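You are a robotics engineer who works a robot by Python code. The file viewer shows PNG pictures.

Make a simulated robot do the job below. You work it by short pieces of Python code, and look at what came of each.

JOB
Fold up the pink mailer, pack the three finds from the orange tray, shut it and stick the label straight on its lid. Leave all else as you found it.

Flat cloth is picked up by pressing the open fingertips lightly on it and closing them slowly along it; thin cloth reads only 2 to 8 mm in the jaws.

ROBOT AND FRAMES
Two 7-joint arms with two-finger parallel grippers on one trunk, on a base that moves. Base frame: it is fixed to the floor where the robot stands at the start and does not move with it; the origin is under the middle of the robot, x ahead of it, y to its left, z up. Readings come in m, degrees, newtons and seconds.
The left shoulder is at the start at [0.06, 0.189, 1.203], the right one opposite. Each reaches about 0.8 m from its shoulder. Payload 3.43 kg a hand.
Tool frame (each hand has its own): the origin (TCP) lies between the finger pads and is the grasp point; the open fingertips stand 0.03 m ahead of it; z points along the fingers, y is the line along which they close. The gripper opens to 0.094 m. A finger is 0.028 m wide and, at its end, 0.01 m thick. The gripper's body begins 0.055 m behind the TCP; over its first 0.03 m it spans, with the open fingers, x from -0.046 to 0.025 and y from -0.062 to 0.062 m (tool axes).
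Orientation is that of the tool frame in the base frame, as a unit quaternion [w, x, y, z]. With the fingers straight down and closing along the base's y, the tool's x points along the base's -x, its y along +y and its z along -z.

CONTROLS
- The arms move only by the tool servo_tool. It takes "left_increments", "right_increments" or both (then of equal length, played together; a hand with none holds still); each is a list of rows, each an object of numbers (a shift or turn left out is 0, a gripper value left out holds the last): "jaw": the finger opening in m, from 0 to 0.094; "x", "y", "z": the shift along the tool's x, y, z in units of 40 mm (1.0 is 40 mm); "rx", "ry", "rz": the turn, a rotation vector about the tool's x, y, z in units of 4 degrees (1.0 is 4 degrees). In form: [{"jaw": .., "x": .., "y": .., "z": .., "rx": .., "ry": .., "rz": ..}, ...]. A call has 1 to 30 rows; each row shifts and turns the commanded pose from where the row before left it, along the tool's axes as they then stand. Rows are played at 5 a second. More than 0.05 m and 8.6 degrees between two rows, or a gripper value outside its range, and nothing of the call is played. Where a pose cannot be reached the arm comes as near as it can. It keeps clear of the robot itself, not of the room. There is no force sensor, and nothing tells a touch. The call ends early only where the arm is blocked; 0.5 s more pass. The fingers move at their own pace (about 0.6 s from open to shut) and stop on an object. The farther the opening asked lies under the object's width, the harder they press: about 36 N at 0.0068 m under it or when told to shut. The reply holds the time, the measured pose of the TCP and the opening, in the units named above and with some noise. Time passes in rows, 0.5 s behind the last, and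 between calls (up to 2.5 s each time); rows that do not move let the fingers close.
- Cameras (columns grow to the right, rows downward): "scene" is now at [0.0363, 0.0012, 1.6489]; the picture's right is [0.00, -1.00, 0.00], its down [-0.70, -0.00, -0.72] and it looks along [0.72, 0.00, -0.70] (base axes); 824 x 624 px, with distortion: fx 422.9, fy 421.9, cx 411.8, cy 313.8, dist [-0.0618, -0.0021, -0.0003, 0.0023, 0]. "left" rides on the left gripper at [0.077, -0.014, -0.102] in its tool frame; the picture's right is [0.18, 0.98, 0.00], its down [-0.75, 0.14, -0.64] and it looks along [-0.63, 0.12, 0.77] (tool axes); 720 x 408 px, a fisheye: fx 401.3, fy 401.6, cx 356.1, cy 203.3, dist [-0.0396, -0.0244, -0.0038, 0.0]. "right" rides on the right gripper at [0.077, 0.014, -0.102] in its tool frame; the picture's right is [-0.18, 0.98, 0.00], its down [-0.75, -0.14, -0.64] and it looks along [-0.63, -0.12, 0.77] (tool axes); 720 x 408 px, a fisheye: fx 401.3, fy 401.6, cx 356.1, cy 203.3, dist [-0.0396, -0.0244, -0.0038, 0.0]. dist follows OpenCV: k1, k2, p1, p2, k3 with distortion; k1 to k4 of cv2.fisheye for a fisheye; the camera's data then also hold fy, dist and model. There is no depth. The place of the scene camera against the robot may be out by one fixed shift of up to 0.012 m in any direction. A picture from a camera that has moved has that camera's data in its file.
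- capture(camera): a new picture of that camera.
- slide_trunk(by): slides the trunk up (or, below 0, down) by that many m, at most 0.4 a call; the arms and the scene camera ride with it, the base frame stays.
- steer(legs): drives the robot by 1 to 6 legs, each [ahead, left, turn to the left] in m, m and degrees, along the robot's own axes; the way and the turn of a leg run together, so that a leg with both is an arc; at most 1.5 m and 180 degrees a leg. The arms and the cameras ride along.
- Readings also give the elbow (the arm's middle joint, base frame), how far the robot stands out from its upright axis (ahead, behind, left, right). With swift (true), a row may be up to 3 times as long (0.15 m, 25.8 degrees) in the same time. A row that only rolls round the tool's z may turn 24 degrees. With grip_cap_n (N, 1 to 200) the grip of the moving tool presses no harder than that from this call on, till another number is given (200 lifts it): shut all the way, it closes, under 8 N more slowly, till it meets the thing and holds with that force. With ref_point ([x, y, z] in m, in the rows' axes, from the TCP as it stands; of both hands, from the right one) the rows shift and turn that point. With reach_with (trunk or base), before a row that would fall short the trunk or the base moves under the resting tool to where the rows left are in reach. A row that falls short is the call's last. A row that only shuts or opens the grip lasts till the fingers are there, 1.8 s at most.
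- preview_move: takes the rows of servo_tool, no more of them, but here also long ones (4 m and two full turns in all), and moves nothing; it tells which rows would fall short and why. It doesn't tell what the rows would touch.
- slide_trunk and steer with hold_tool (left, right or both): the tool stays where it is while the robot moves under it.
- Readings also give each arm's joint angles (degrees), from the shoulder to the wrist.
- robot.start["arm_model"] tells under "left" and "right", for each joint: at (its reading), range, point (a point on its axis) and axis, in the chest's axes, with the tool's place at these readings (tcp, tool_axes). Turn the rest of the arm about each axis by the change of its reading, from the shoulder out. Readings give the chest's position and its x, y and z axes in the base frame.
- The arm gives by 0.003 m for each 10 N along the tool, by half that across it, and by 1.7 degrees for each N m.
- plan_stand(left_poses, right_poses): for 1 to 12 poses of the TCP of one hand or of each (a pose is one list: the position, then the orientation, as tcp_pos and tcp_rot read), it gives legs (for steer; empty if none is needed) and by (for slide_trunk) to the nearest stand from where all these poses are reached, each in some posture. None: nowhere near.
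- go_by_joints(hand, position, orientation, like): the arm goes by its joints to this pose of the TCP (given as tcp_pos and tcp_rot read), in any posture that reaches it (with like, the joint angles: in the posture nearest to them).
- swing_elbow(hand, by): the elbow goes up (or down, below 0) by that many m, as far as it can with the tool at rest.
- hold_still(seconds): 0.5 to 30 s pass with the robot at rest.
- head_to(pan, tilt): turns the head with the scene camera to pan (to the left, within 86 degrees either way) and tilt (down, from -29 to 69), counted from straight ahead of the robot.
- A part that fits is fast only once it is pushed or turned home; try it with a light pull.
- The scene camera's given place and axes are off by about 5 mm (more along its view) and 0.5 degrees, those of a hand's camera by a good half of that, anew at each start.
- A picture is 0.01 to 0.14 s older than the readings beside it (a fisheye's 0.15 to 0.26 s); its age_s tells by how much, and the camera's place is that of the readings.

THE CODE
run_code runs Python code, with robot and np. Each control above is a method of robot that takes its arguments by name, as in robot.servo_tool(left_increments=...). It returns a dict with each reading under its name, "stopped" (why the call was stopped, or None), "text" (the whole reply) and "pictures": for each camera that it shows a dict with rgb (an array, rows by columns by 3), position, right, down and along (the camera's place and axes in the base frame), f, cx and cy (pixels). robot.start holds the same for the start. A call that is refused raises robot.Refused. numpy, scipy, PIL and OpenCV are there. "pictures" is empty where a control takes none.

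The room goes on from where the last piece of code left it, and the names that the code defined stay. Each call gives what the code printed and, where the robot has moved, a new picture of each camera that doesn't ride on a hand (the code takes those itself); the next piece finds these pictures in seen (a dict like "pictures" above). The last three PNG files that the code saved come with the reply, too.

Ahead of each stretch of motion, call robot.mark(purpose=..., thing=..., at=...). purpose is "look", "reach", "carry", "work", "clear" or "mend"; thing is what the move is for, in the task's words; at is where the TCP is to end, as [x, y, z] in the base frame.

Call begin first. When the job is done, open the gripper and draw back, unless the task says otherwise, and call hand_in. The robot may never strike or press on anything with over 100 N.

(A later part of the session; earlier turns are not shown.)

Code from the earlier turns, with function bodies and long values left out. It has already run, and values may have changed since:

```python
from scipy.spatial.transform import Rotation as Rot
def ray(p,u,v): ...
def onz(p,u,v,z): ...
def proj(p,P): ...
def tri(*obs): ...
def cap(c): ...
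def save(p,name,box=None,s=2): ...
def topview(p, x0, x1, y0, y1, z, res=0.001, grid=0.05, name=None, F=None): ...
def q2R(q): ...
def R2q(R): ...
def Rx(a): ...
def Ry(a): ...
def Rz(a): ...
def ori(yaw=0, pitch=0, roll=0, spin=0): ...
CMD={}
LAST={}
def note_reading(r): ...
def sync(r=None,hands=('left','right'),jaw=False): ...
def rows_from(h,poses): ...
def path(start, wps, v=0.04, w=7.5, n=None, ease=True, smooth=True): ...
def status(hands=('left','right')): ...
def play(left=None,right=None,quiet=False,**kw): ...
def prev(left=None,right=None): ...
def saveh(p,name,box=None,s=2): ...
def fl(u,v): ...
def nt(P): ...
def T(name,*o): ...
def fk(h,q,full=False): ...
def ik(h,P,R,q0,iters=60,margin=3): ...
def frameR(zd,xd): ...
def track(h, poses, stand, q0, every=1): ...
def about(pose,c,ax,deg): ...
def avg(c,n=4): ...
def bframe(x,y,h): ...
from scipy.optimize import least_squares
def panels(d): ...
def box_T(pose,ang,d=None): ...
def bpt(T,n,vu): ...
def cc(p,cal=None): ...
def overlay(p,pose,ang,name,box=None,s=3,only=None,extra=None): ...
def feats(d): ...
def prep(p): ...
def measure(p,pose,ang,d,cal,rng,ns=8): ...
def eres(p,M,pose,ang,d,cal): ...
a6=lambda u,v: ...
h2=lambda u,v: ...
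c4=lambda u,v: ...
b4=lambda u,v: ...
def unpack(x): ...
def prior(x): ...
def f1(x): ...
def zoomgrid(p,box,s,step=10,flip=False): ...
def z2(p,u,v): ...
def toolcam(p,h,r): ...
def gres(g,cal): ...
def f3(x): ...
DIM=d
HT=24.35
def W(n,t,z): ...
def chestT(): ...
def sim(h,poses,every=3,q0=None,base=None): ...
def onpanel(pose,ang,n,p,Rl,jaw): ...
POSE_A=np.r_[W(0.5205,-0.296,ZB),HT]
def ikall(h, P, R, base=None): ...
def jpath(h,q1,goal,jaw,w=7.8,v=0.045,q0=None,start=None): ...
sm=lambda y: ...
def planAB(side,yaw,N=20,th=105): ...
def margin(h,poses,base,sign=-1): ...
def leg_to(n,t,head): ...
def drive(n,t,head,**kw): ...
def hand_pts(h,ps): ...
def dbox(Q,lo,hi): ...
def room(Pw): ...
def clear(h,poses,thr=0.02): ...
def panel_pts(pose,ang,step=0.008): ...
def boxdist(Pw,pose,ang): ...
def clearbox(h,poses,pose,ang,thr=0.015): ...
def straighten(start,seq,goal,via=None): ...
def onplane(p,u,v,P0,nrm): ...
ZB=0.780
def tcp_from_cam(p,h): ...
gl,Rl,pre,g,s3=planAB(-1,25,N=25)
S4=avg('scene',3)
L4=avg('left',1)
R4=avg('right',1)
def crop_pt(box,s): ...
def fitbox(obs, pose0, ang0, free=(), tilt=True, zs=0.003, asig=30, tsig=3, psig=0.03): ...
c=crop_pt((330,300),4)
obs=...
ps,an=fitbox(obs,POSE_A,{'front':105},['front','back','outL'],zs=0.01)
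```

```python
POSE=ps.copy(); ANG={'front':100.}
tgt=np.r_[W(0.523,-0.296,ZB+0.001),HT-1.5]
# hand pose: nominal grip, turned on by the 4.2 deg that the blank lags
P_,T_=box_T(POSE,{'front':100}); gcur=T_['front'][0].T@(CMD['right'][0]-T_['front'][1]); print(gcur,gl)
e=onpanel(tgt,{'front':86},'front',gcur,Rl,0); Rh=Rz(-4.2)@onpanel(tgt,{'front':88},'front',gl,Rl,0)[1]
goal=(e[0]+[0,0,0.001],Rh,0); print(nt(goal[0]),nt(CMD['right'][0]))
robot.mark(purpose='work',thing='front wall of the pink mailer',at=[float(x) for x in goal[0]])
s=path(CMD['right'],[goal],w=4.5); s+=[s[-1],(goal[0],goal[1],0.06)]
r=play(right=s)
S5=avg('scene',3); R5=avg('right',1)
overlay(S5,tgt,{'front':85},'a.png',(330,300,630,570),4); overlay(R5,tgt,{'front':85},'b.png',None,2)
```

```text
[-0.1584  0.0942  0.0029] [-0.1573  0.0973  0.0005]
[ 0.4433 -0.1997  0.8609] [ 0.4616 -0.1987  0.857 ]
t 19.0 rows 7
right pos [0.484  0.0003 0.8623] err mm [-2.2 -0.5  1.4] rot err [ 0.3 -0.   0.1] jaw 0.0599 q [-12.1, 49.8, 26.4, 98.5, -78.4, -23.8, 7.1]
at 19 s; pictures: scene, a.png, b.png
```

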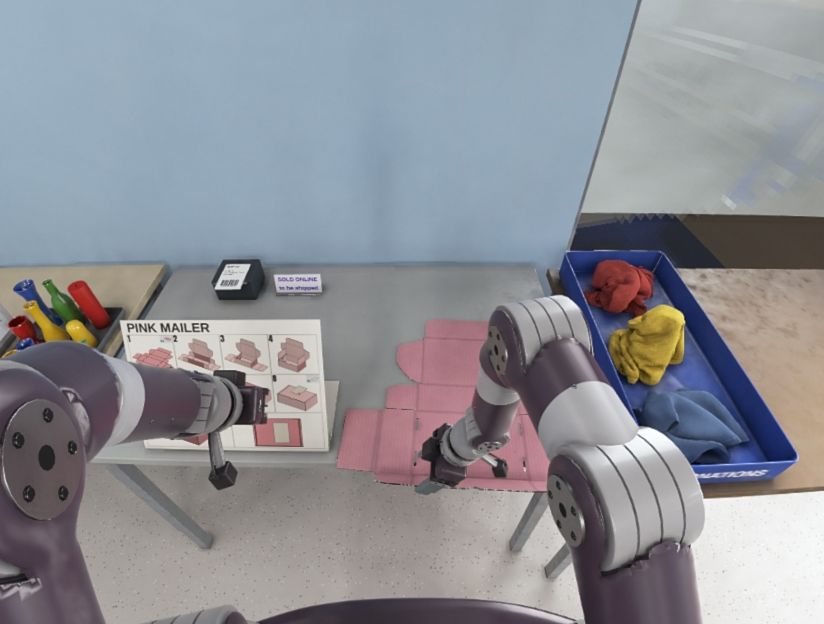

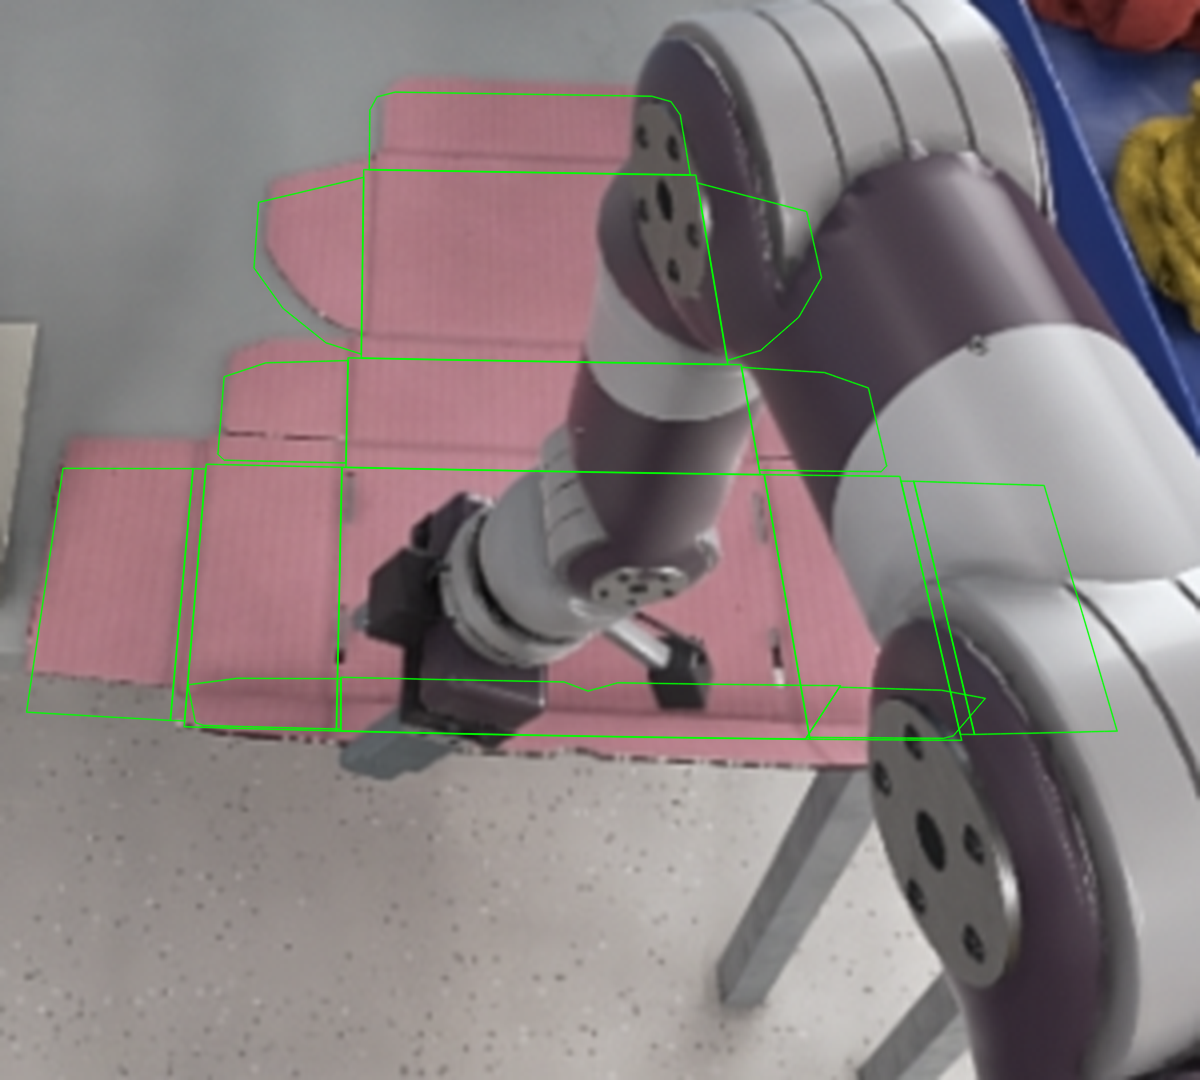

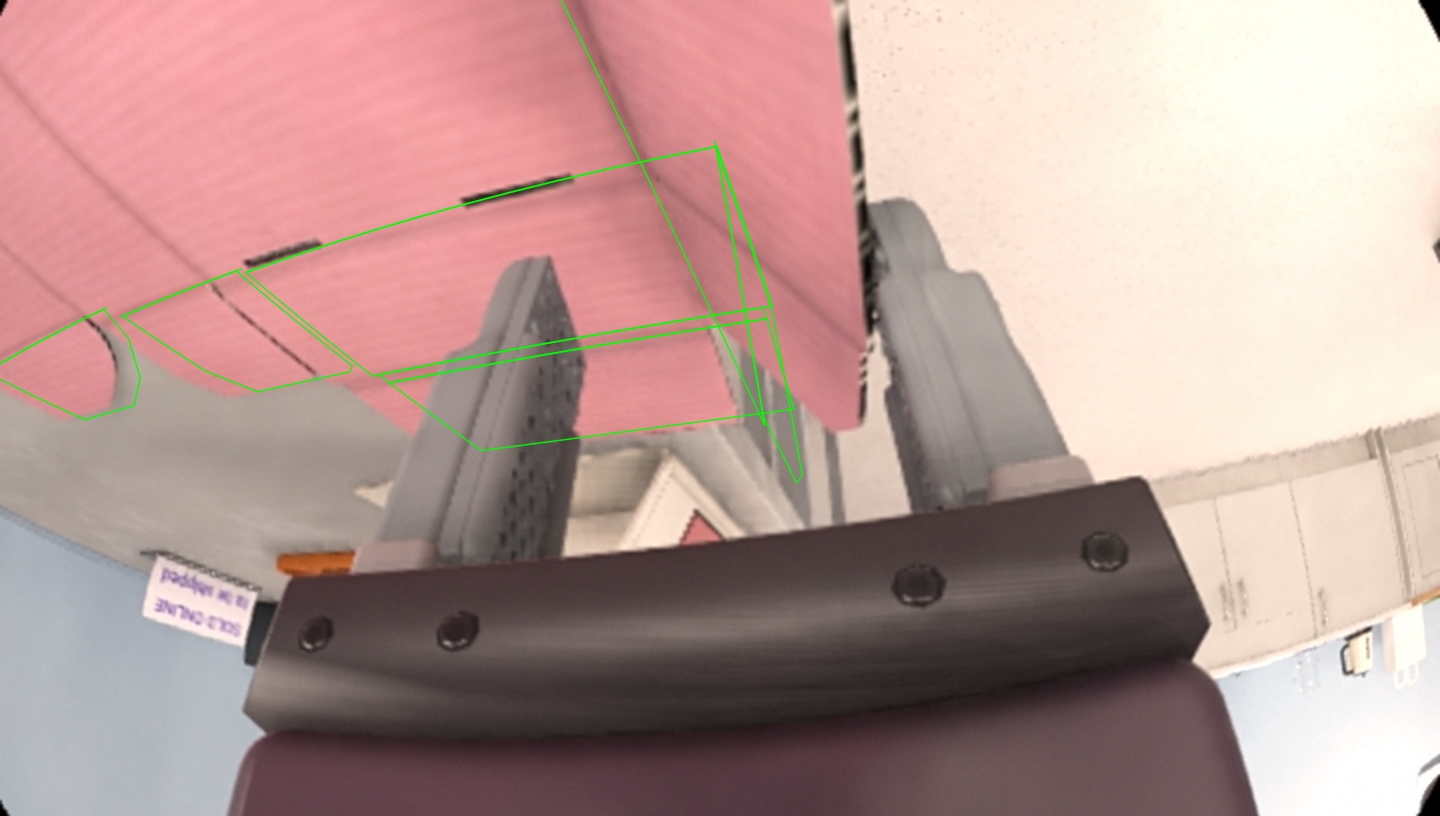

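```python
obs=[(S5,'lid',1,c(378,150)),(S5,'lid',0,c(370,335)),(S5,'floor',1,c(343,438)),(S5,'inL',2,c(70,438)),(S5,'inL',1,c(28,674)),(S5,'dustL',4,c(268,184)),(S5,'floor',('l',2,1),c(770,457)),(S5,'floor',('l',0,3),c(760,718)),(S5,'front',('l',4,5),c(800,767)),(S5,'front',('l',1,2),c(500,752)),(S5,'feL',3,c(178,722)),
(R5,'floor',1,h2(210,283)),(R5,'floor',0,h2(660,180)),(R5,'lid',0,h2(85,318)),(R5,'front',('l',1,2),h2(843,20)),(R5,'front',('l',1,2),h2(862,240)),(R5,'floor',('l',0,3),h2(575,5))]
ps,an=fitbox(obs,tgt,{'front':60},['front'],zs=0.002)
overlay(S5,ps,an,'a.png',(330,300,630,570),4); overlay(R5,ps,an,'b.png',None,2)
```

```text
[[-1.0, 0.5], [-1.2, -0.2], [-0.2, 0.4], [-0.6, -0.9], [-1.1, -1.3], [0.2, -0.6], [0.0, 0.0], [0.8, 0.0], [2.5, 0.0], [2.1, 0.0], [-0.7, -1.2], [0.6, 1.5], [-3.5, -0.9], [-1.1, -2.0], [0.3, 0.0], [-1.7, 0.0], [-1.7, 0.0]]
nt [ 0.5374 -0.2942  0.7833] skew -3.2 tilt [ 0.6 -0.2] {'front': (51.8, 0.7)}
at 19 s; pictures: a.png, b.png
```

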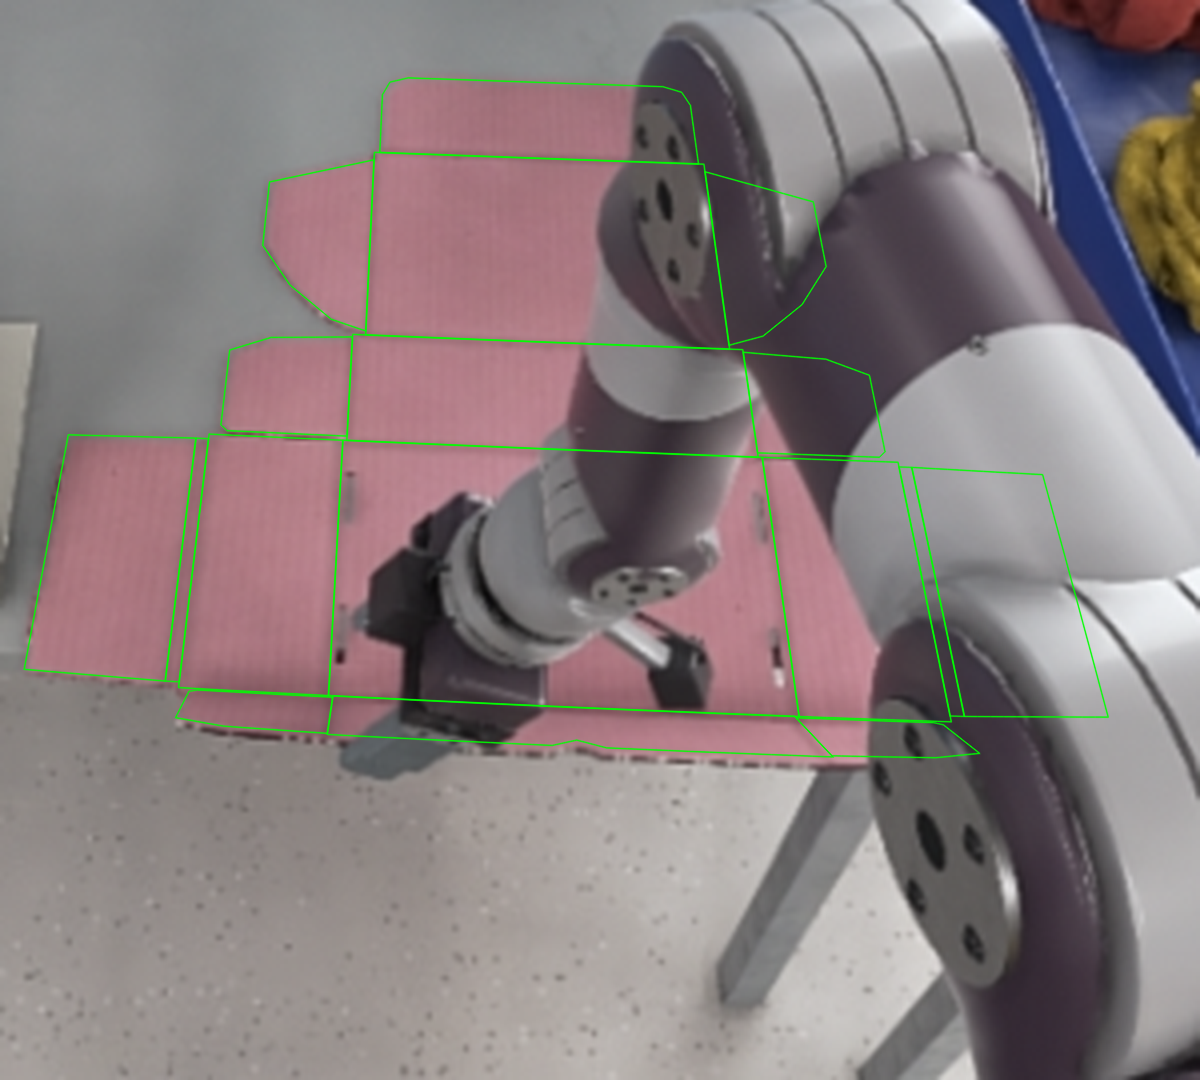

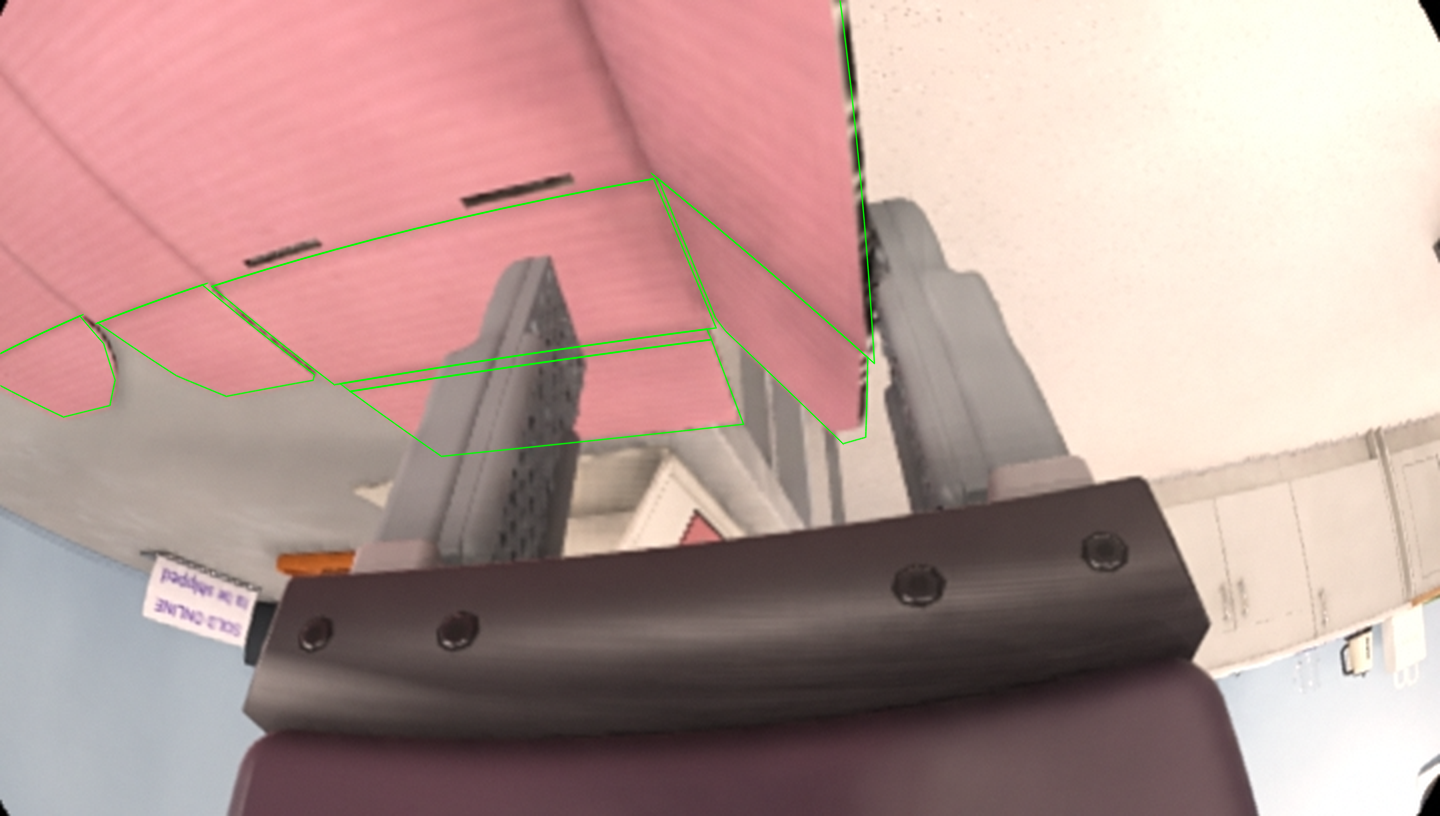

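```python
ps,an=fitbox(obs,tgt,{'front':52},['front'],zs=0.0003,tilt=False); POSE=ps.copy(); ANG=dict(an)
def B(v,u,z=0,pose=None):
    pose=POSE if pose is None else pose
    return np.array([pose[0],pose[1],ZB])+Rz(pose[3])@np.array([v,u,z])
def BR(R=None,pose=None): return Rz((POSE if pose is None else pose)[3])@(np.eye(3) if R is None else R)
def at(C,R,Ct,jaw): return (np.array(C)-R@np.array(Ct),R,jaw)
D2=DIM['D2']; W2=DIM['W2']
Rp=onpanel(POSE,{'front':90},'front',gl,Rl,0)[1]; jw=0.06; Ct=(0.014,jw/2,0.03)
def fwC(th,u,rho=0.06):
    t=np.radians(th)
    if th<90: return B(-D2-0.079*np.cos(t)-0.0032,u,0.079*np.sin(t)-0.02)
    return B(-D2-rho*np.cos(t)-0.0032*np.sin(t),u,rho*np.sin(t)-0.0032*np.cos(t))
r0=at(fwC(50,-0.06)-0.014*BR()[:,0]-[0,0,0.004],Rp,Ct,jw)
rs=path(CMD['right'],[r0],v=0.025)
RH=BR(ori(0,8)); hold=at(B(0.04,0.075,0.0012),RH,(0.014,0,0.03),0.08); hov=(hold[0]+[0,0,0.025],RH,0.08)
ls=path(CMD['left'],[(W(0.50,-0.13,0.97),BR(ori(0,14)),0.06),hov])
print(len(ls),len(rs)); sim('left',ls); clear('left',ls,0.08); clearbox('left',ls,POSE,ANG,0.04)
push=path(r0,[at(fwC(t,-0.06),Rp,Ct,jw) for t in range(55,141,5)],v=0.014)
sim('right',rs+push,5)
prev(left=ls+[hold],right=rs+push);
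```

```text
[[-1.1, -0.1], [-1.5, -0.4], [-0.6, 0.3], [-0.9, -1.4], [-1.5, -1.7], [0.1, -1.3], [0.4, 0.0], [0.2, 0.0], [1.1, 0.0], [1.0, 0.0], [-1.4, -0.7], [0.9, 0.8], [-5.1, -3.0], [-1.0, -2.0], [0.3, 0.0], [-1.2, 0.0], [-1.5, 0.0]]
nt [ 0.5384 -0.2928  0.7803] skew -3.4 tilt [0. 0.] {'front': (51.1, 0.5)}
13 7
0 [0.431 0.057 1.093] [  9. -14.  44. 118.  70.   5. -78.] elbow [0.16 0.03 1.48] 
3 [ 0.456 -0.042  1.041] [-12.  15.  22. 122.  79.  -4. -71.] elbow [ 0.25 -0.02  1.47] 
6 [ 0.494 -0.121  0.979] [ -21.   50.  -13.  121.  148.   -9. -132.] elbow [ 0.32 -0.07  1.42] 
9 [ 0.544 -0.182  0.907] [ -26.   68.  -12.   96.  161.  -18. -140.] elbow [ 0.36 -0.11  1.33] BAD 0.001 2.0
10 [ 0.563 -0.199  0.879] [ -28.   75.  -12.   86.  161.  -22. -139.] elbow [ 0.36 -0.13  1.29] BAD 0.003 3.6
11 [ 0.583 -0.215  0.851] [ -29.   78.   -4.   71.  161.  -26. -139.] elbow [ 0.37 -0.13  1.25] BAD 0.007 5.4
12 [ 0.592 -0.221  0.838] [ -29.   82.   -4.   65.  161.  -28. -139.] elbow [ 0.37 -0.14  1.23] BAD 0.009 6.3
clear left {('table', 'finger'): (0.0302, 12)}
box left {('floor', 'finger'): (0.0259, 12), ('back', 'finger'): (0.0321, 12), ('beL', 'finger'): (0.0333, 12), ('outL', 'finger'): (0.0259, 12)}
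0 [ 0.441 -0.213  0.86 ] [-10.  51.  26.  99. -81. -24.   7.] elbow [ 0.37 -0.31  1.31] 
5 [ 0.419 -0.335  0.85 ] [ 11.  53.  24. 102. -99. -25.   2.] elbow [ 0.37 -0.41  1.31] 
10 [ 0.461 -0.348  0.869] [  12.   57.   13.  101. -117.  -28.   21.] elbow [ 0.38 -0.42  1.32] 
15 [ 0.525 -0.352  0.858] [  11.   68.    4.   88. -131.  -34.   39.] elbow [ 0.39 -0.42  1.28] 
16 [ 0.529 -0.352  0.854] [  10.   69.    4.   86. -132.  -34.   40.] elbow [ 0.39 -0.42  1.28] 
left hand would fall short: row 10, 11, 12, 13 (row 10: joint 5 at its end (1 is at the shoulder); short by 0.028 m and 1.0 degrees; another posture of the arm reaches the last pose; with reach_with the robot looks for a place from which the rows are in reach)
at 19 s; pictures: scene
```

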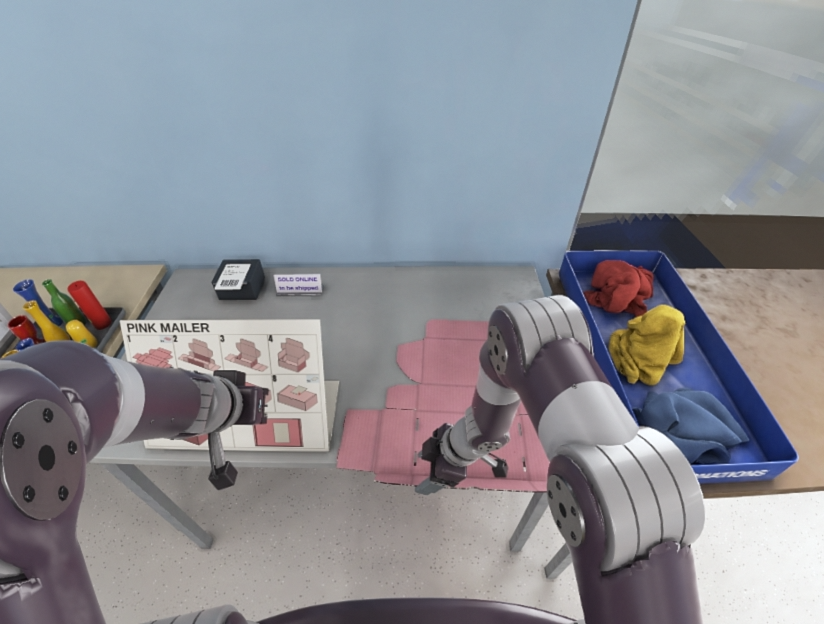

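```python
def bestq(h,ps,sign=0,near=None,base=None):
    sols=[s for s in ikall(h,ps[0],ps[1],base) if s[0][5]*sign>=0]
    if not sols: return None
    q0=np.array(near if near is not None else LAST[h+'_joint angles'])
    return max(sols,key=lambda s:min(s[1],20)-0.05*np.abs(s[0]-q0).sum())[0]
q1=bestq('left',hov,1); print(q1)
lj=jpath('left',q1,hov,0.08); print(len(lj),np.round([nt(s[0]) for s in lj],3))
sim('left',lj); clear('left',lj,0.08); clearbox('left',lj,POSE,ANG,0.04)
prev(left=lj+[hold],right=rs+push);
```

```text
[-26.6335  85.7584  -6.      56.9045  -5.2339  36.0994  26.9049]
12 [[ 0.449  0.065  1.102]
 [ 0.485  0.041  1.097]
 [ 0.517  0.013  1.086]
 [ 0.545 -0.016  1.07 ]
 [ 0.567 -0.047  1.049]
 [ 0.585 -0.078  1.023]
 [ 0.597 -0.108  0.994]
 [ 0.603 -0.137  0.962]
 [ 0.606 -0.164  0.928]
 [ 0.603 -0.189  0.892]
 [ 0.597 -0.212  0.855]
 [ 0.592 -0.221  0.838]]
0 [0.449 0.065 1.102] [ 12. -11.  42. 115.  69.   9. -79.] elbow [0.17 0.03 1.48] 
3 [ 0.545 -0.016  1.07 ] [  1.  24.  14. 107.  51.  15. -52.] elbow [0.28 0.02 1.46] 
6 [ 0.597 -0.108  0.994] [-10.  51.   1.  90.  26.  24. -18.] elbow [ 0.35 -0.03  1.38] 
9 [ 0.603 -0.189  0.892] [-21.  74.  -3.  68.   5.  32.  12.] elbow [ 0.38 -0.1   1.27] 
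11 [ 0.592 -0.221  0.838] [-27.  85.  -5.  56.  -5.  36.  27.] elbow [ 0.37 -0.13  1.21] 
clear left {('table', 'finger'): (0.0302, 11), ('sheet', 'finger'): (0.0499, 4), ('sheet', 'body'): (0.0519, 6)}
box left {('floor', 'finger'): (0.0259, 11), ('back', 'finger'): (0.0321, 11), ('beL', 'finger'): (0.0333, 11), ('outL', 'finger'): (0.0259, 11)}
every row is in reach
at 19 s; pictures: scene
```

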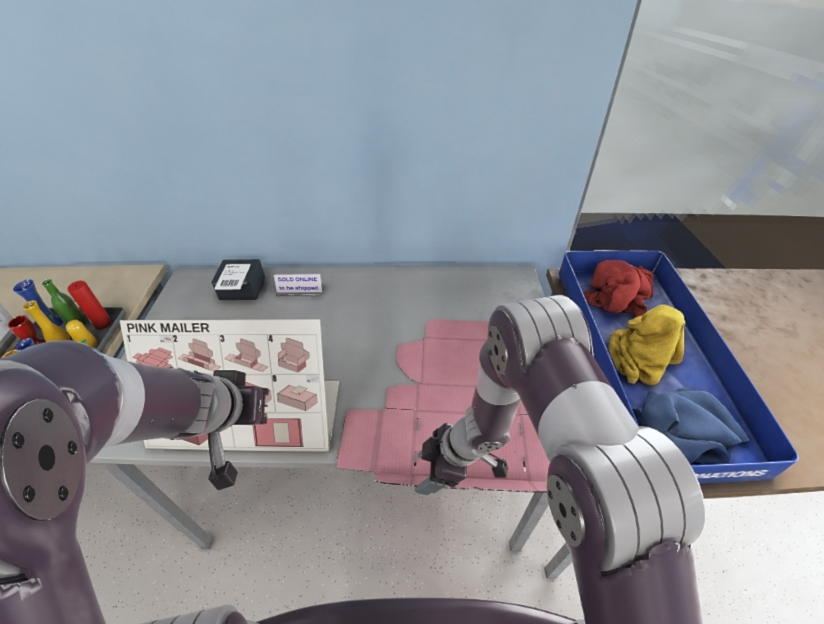

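```python
rs=path(CMD['right'],[(CMD['right'][0]+BR()@np.array([-0.012,-0.025,-0.004]),None),r0],v=0.025)
robot.mark(purpose='reach',thing='floor and front wall of the pink mailer',at=[float(x) for x in hold[0]])
r=play(left=lj,right=rs)
S6=avg('scene',3); R6=avg('right',1); L6=avg('left',1)
overlay(S6,POSE,ANG,'a.png',(330,300,630,570),4); overlay(R6,POSE,ANG,'b.png',None,2); overlay(L6,POSE,ANG,'c.png',None,2)
```

```text
t 22.6 rows 12
left pos [0.6319 0.0451 0.8356] err mm [ 1.1  2.  -2.3] rot err [ 0.1 -0.2  0.2] jaw 0.08 q [-26.6, 83.0, -0.9, 55.0, -5.3, 35.4, 27.2]
right pos [ 0.5233 -0.1426  0.8524] err mm [0.4 0.2 2.8] rot err [-0.1  0.3 -0.2] jaw 0.0599 q [12.9, 52.8, 22.9, 103.2, -101.6, -25.2, 2.9]
at 23 s; pictures: scene, a.png, b.png, c.png
```

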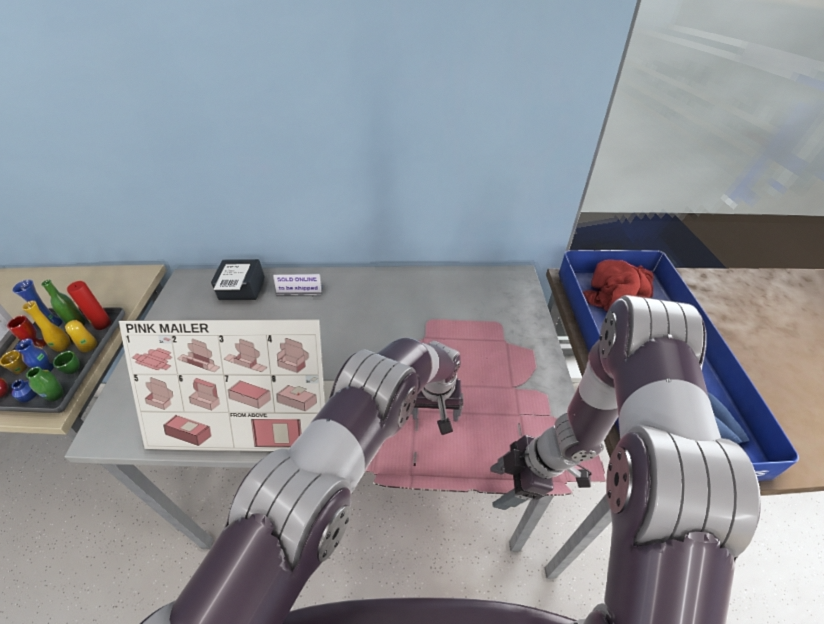

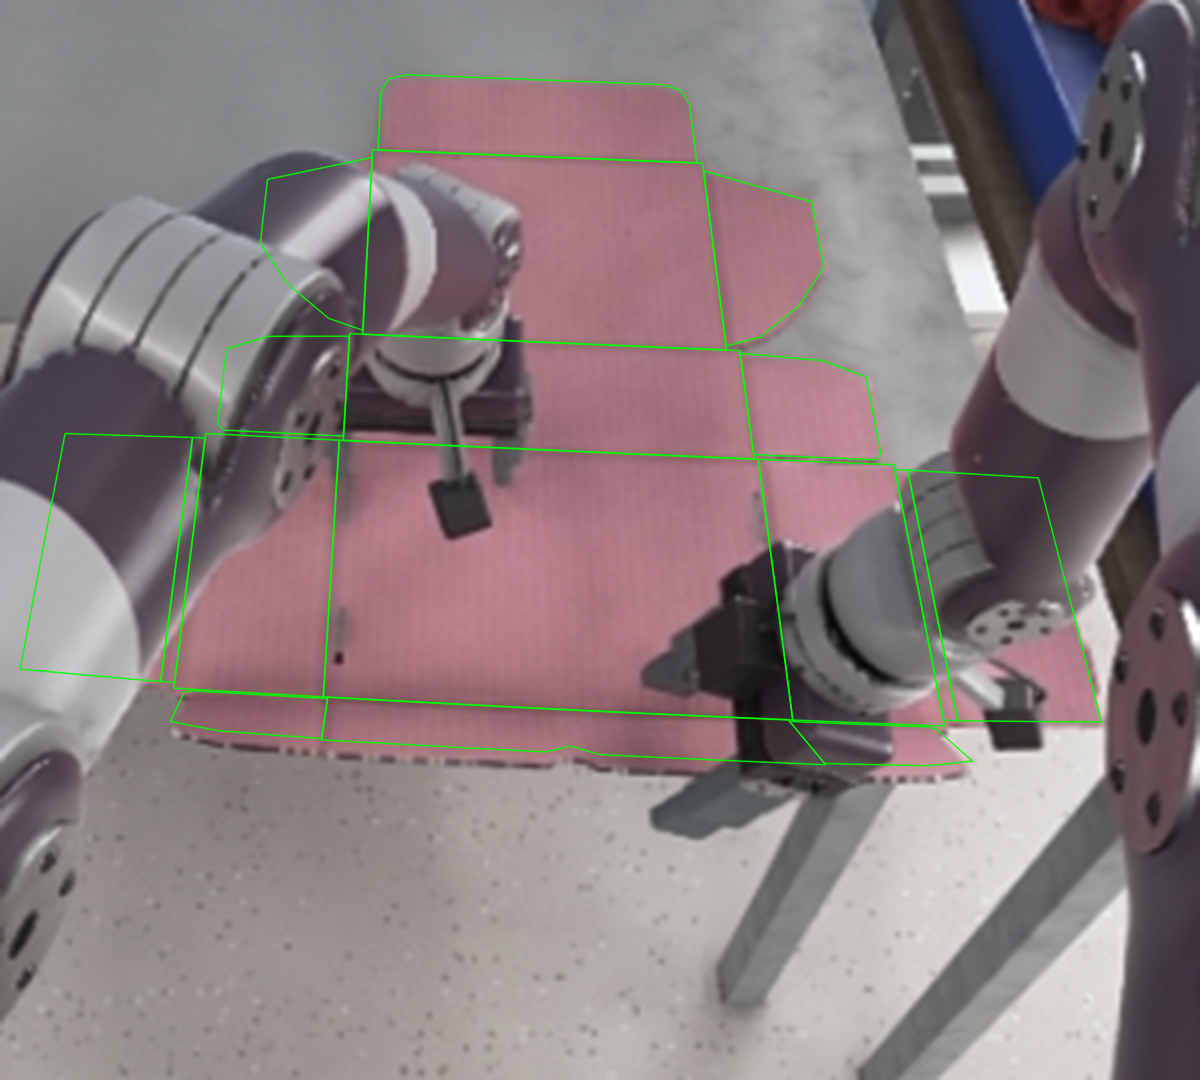

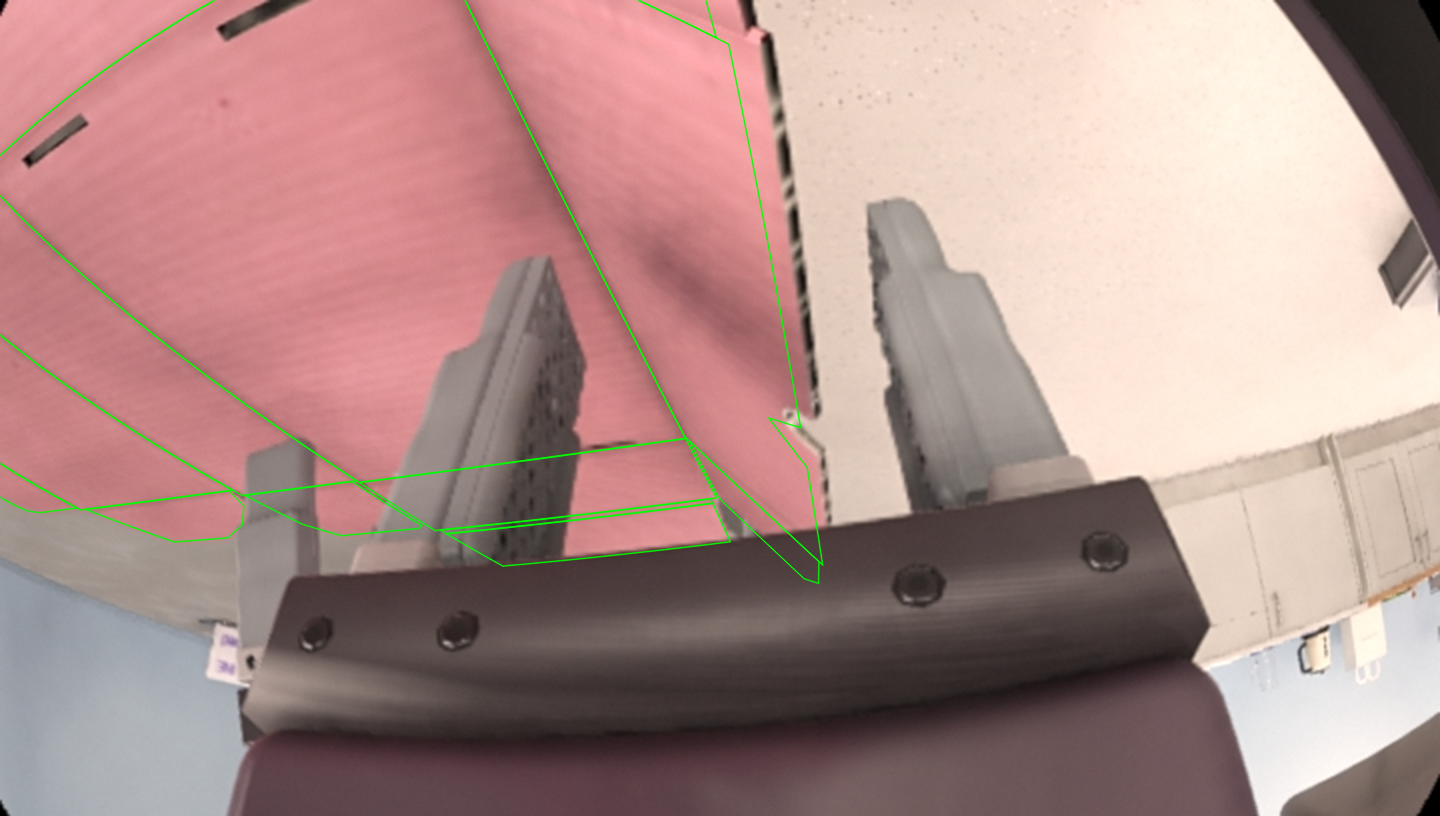

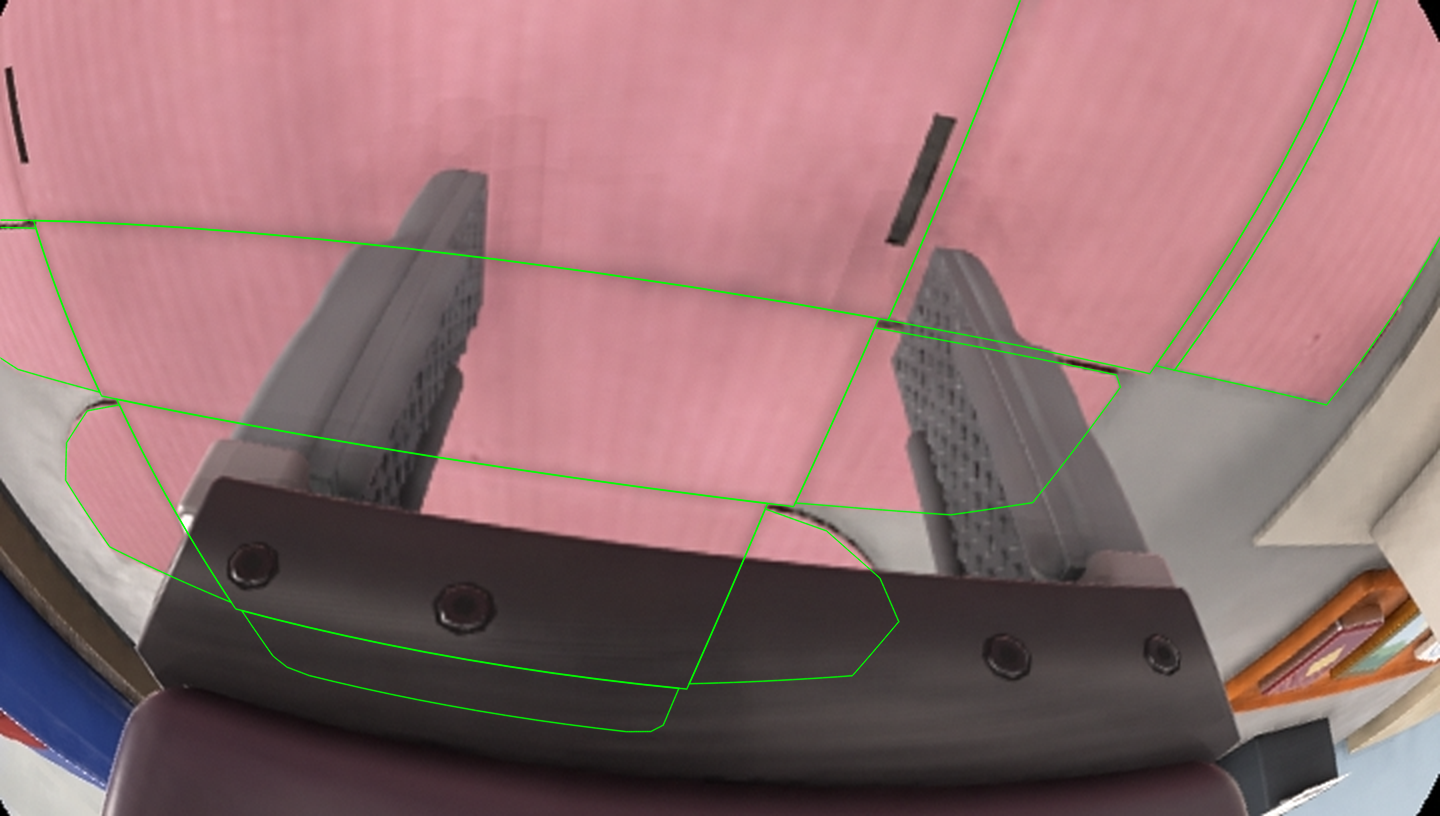

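```python
obs=[(R6,'front',('l',4,5),h2(772,70)),(R6,'front',('l',4,5),h2(812,380)),(R6,'front',('l',1,2),h2(826,500)),(S6,'front',('l',4,5),c(700,773)),(S6,'front',('l',1,2),c(400,757))]
_=fitbox(obs,POSE,{'front':45},['front'],zs=0.0001,tilt=False,psig=0.0002)
def meas(h,p=None):
    return tcp_from_cam(p or cap(h),h)
for h,p in (('left',L6),('right',R6)):
    m=meas(h,p); print(h,'cam-reading',np.round((m[0]-LAST[h+'_tcp_pos'])*1000,1),'cam-cmd',np.round((m[0]-CMD[h][0])*1000,1),np.round(Rot.from_matrix(m[1]@CMD[h][1].T).as_rotvec(degrees=True),2))
    c_,A_=chestT(); print('  fk-reading',np.round((A_@fk(h,LAST[h+'_joint angles'])[0]+c_-LAST[h+'_tcp_pos'])*1000,1))
print(LAST['chest position'],LAST['chest axes'])
```

```text
[[0.1, 0.0], [-0.5, 0.0], [0.1, 0.0], [0.5, 0.0], [0.4, 0.0]]
nt [ 0.5384 -0.2928  0.78  ] skew -3.6 tilt [-0. -0.] {'front': (47.1, 0.3)}
left cam-reading [-0.5 -0.7 -1.3] cam-cmd [ 0.6  1.3 -3.5] [-0.05 -0.11  0.18]
  fk-reading [-1.7 -1.  -0.1]
right cam-reading [-0.1 -0.9 -0.9] cam-cmd [ 0.4 -0.7  1.9] [-0.11  0.21  0.04]
  fk-reading [-1.1 -1.  -0.3]
[0.1004, -0.1441, 1.2061] [[0.9085, 0.4179, -0.0024], [-0.4179, 0.9085, 0.001], [0.0026, 0.0001, 1.0]]
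at 23 s; pictures: none, as the robot has not moved
```

```python
def resync(h,p=None):
    m=meas(h,p); CMD[h]=[(m[0]+np.array(LAST[h+'_tcp_pos']))/2,Rot.from_matrix(m[1]).as_matrix(),CMD[h][2]]
resync('left',L6); resync('right',R6)
hp=(hold[0]-[0,0,0.003],hold[1],0.08)
ld=path(CMD['left'],[(hold[0]+[0,0,0.004],hold[1],0.08),hp],v=0.009)
push=path(CMD['right'],[at(fwC(t,-0.06),Rp,Ct,jw) for t in range(50,141,5)],v=0.014)
robot.mark(purpose='work',thing='front wall of the pink mailer',at=[float(x) for x in push[-1][0]])
r=play(left=ld,right=[tuple(CMD['right'])]*(len(ld)-1)+push)
S7=avg('scene',2); R7=avg('right',1); L7=avg('left',1)
print(meas('left',L7)[0],hold[0],meas('right',R7)[0]-CMD['right'][0])
overlay(S7,POSE,{'front':140},'a.png',(330,300,630,570),4); overlay(R7,POSE,{'front':140},'b.png',None,2); overlay(L7,POSE,{'front':140},'c.png',None,2)
```

```text
t 25.6 rows 13
left pos [0.6302 0.0433 0.8153] err mm [-0.6  0.2  5.4] rot err [-0.2 -0.1 -0.2] jaw 0.0801 q [-26.7, 86.8, -1.1, 51.6, -5.3, 35.3, 26.9]
right pos [ 0.6258 -0.1036  0.8563] err mm [-1.6 -0.8  2.2] rot err [-0.   0.1  0. ] jaw 0.0606 q [10.4, 67.8, 4.3, 87.0, -131.5, -34.0, 39.6]
[0.631  0.0434 0.8133] [0.6308 0.0431 0.8129] [-0.0026  0.0003  0.0003]
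at 26 s; pictures: scene, a.png, b.png, c.png
```

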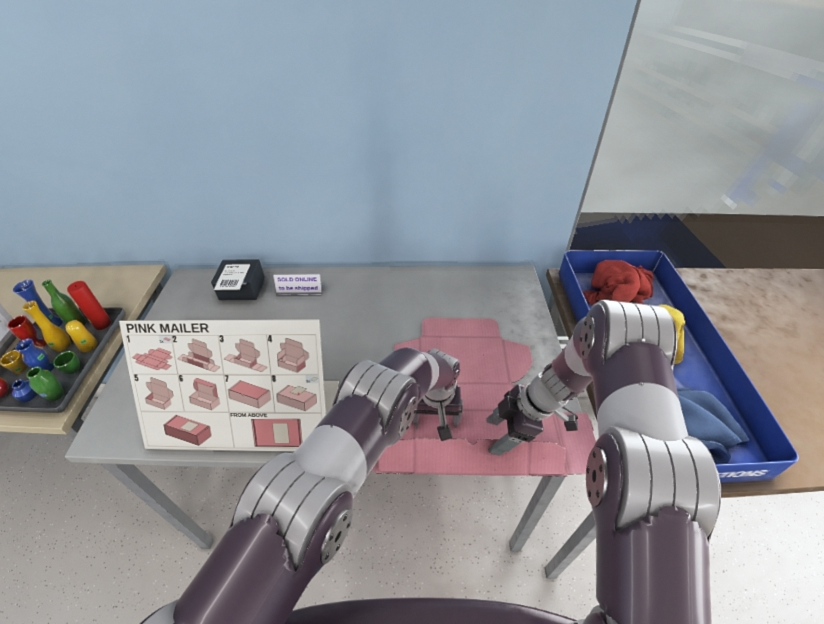

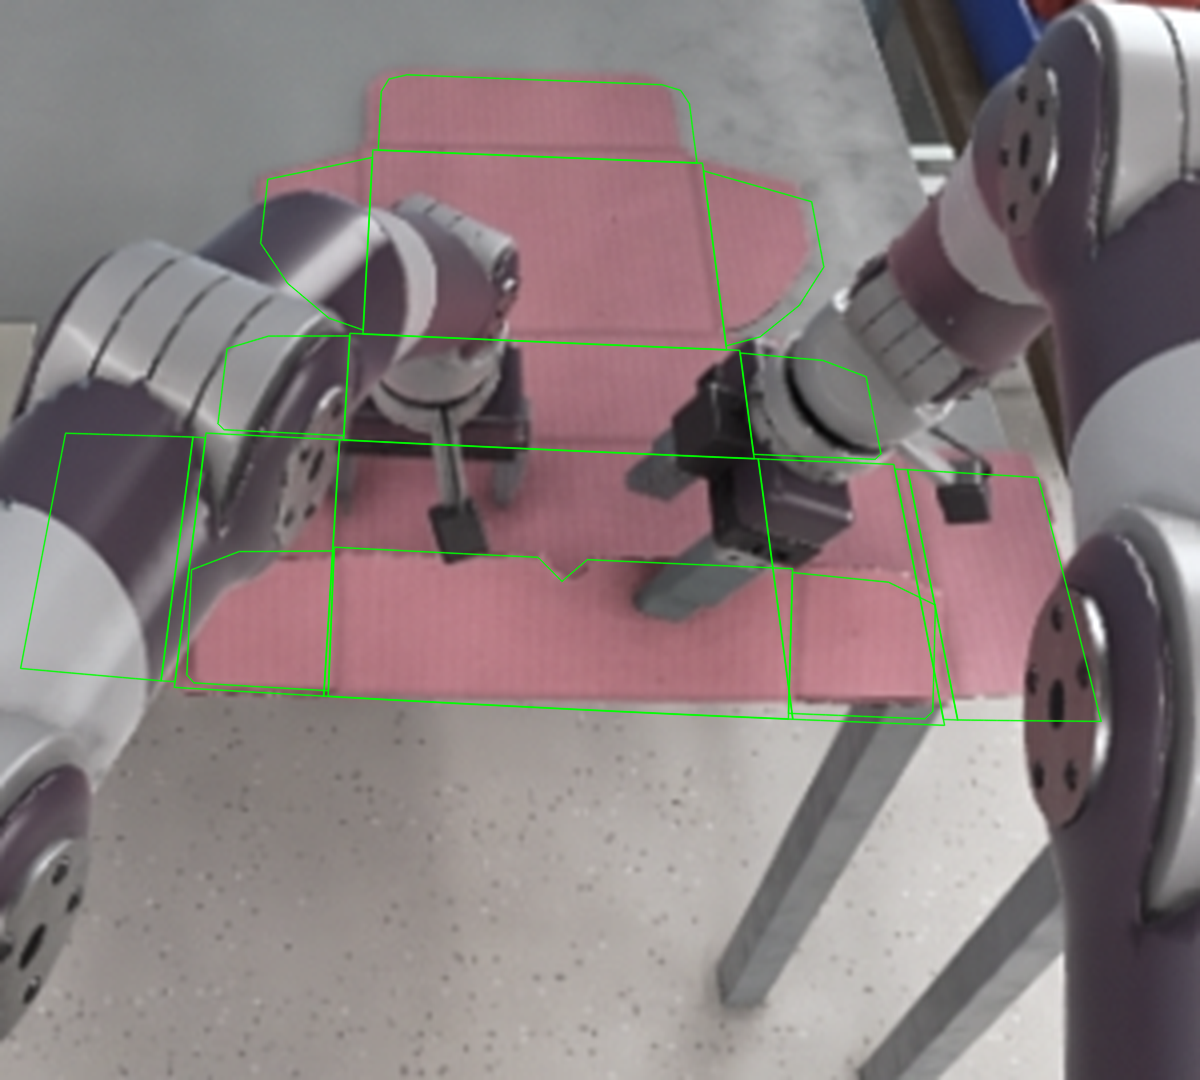

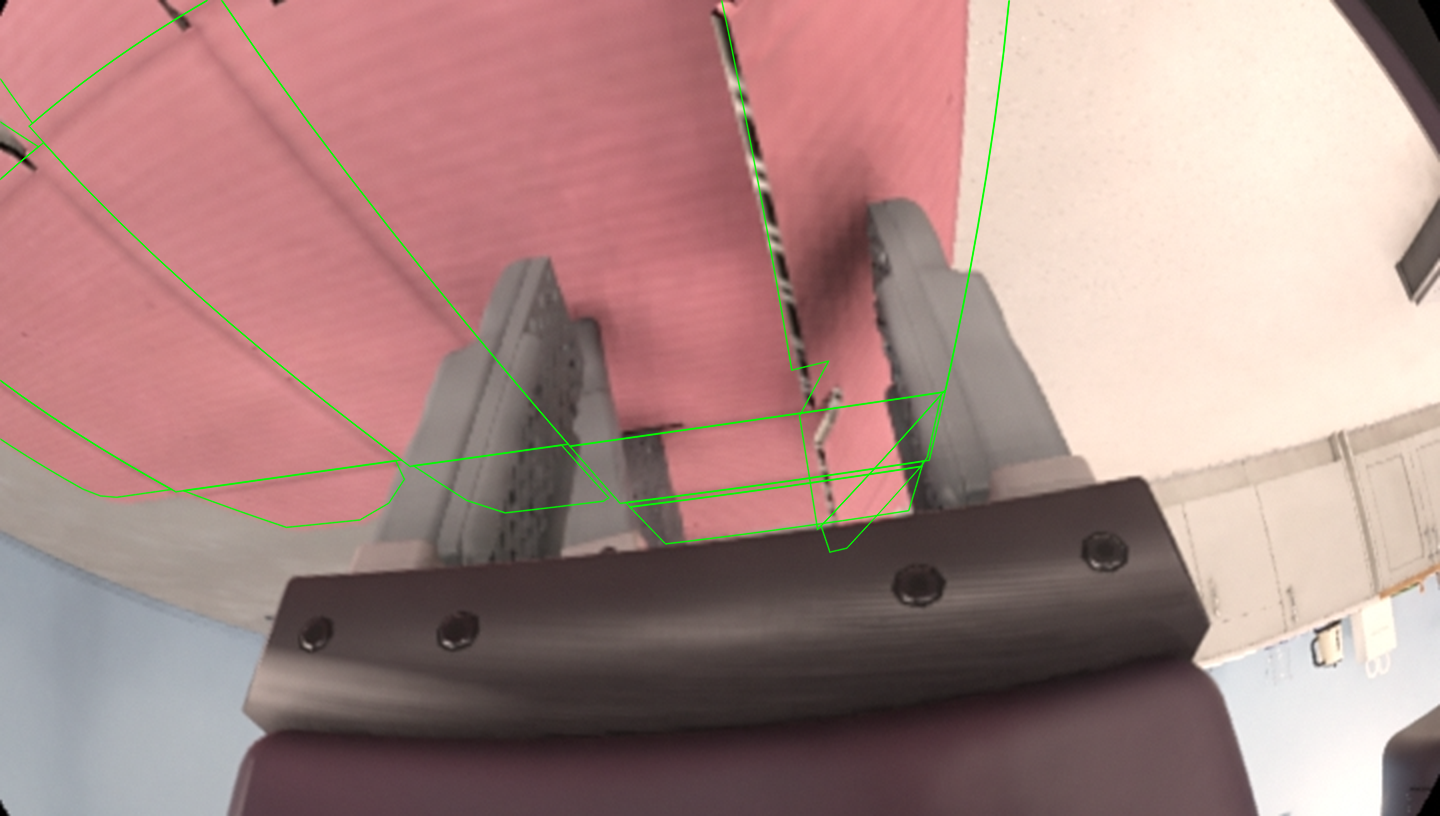

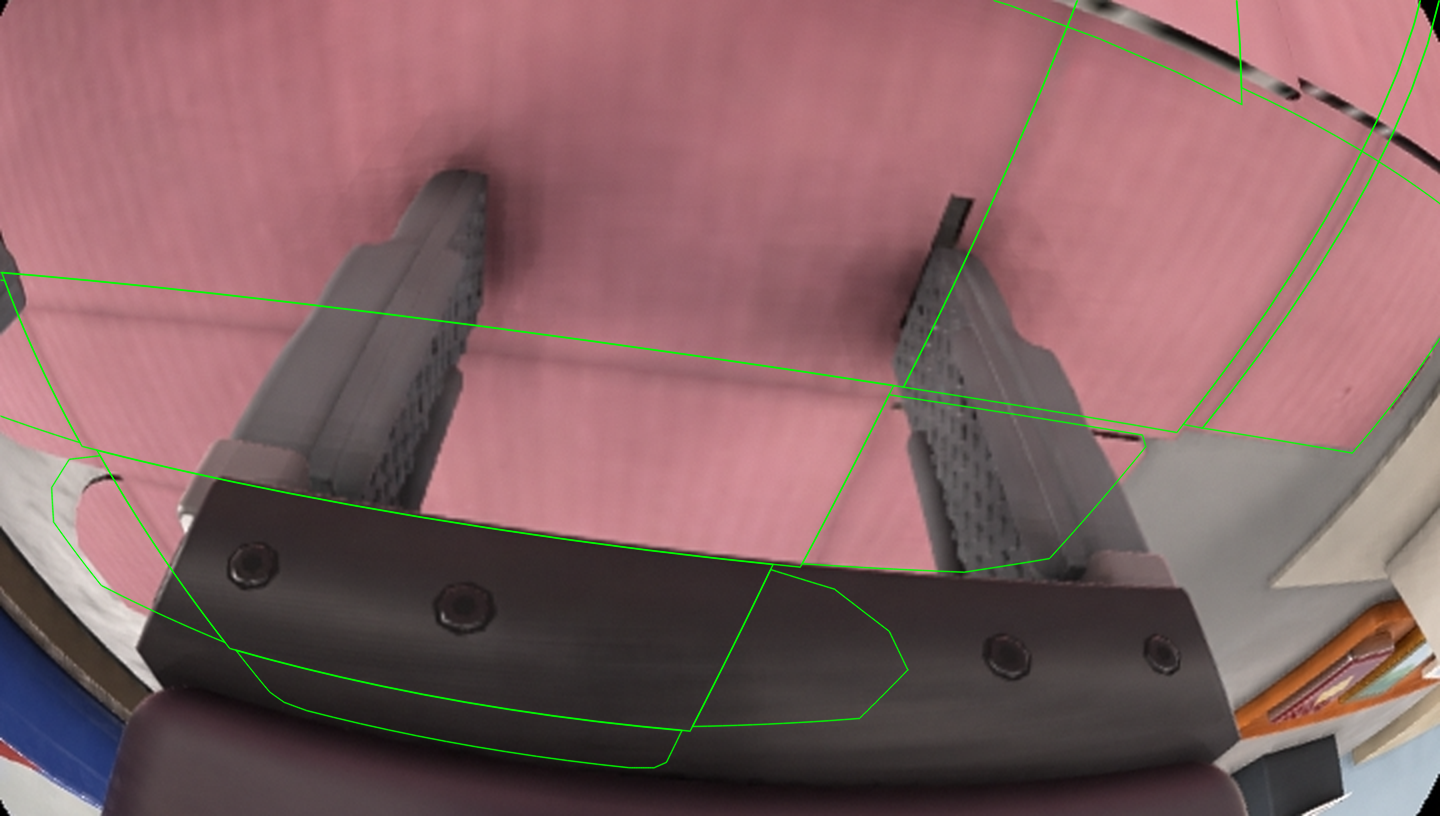

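```python
obs=[(R7,'front',('l',4,5),h2(725,50)),(R7,'front',('l',4,5),h2(803,380)),(R7,'floor',2,h2(190,32)),(R7,'lid',3,h2(36,168)),(R7,'floor',('l',1,2),h2(400,285)),
(L7,'front',1,h2(1298,96)),(L7,'front',('l',1,2),h2(1100,5)),(L7,'floor',('l',1,2),h2(100,313)),(L7,'floor',('l',1,2),h2(800,390)),(L7,'lid',3,h2(122,478)),
(S7,'lid',1,c(362,148)),(S7,'lid',2,c(688,150)),(S7,'front',3,c(565,578)),(S7,'front',5,c(790,563)),(S7,'inR',2,c(1030,454))]
ps,an=fitbox(obs,POSE,{'front':130},['front'],zs=0.001,tilt=True)
overlay(R7,ps,an,'b.png',None,2)
```

```text
[[0.1, 0.0], [1.4, 0.0], [-2.5, -5.0], [-0.9, 3.2], [-2.1, 0.0], [0.3, 1.3], [-0.9, 0.0], [-1.6, 0.0], [-0.7, 0.0], [-1.5, -0.3], [-1.1, -2.5], [-0.5, -1.4], [-1.5, -0.1], [0.1, -0.6], [-1.5, -0.1]]
nt [ 0.5471 -0.2907  0.7778] skew -2.0 tilt [-1.4 -0.1] {'front': (130.4, 0.9)}
at 26 s; pictures: b.png
```

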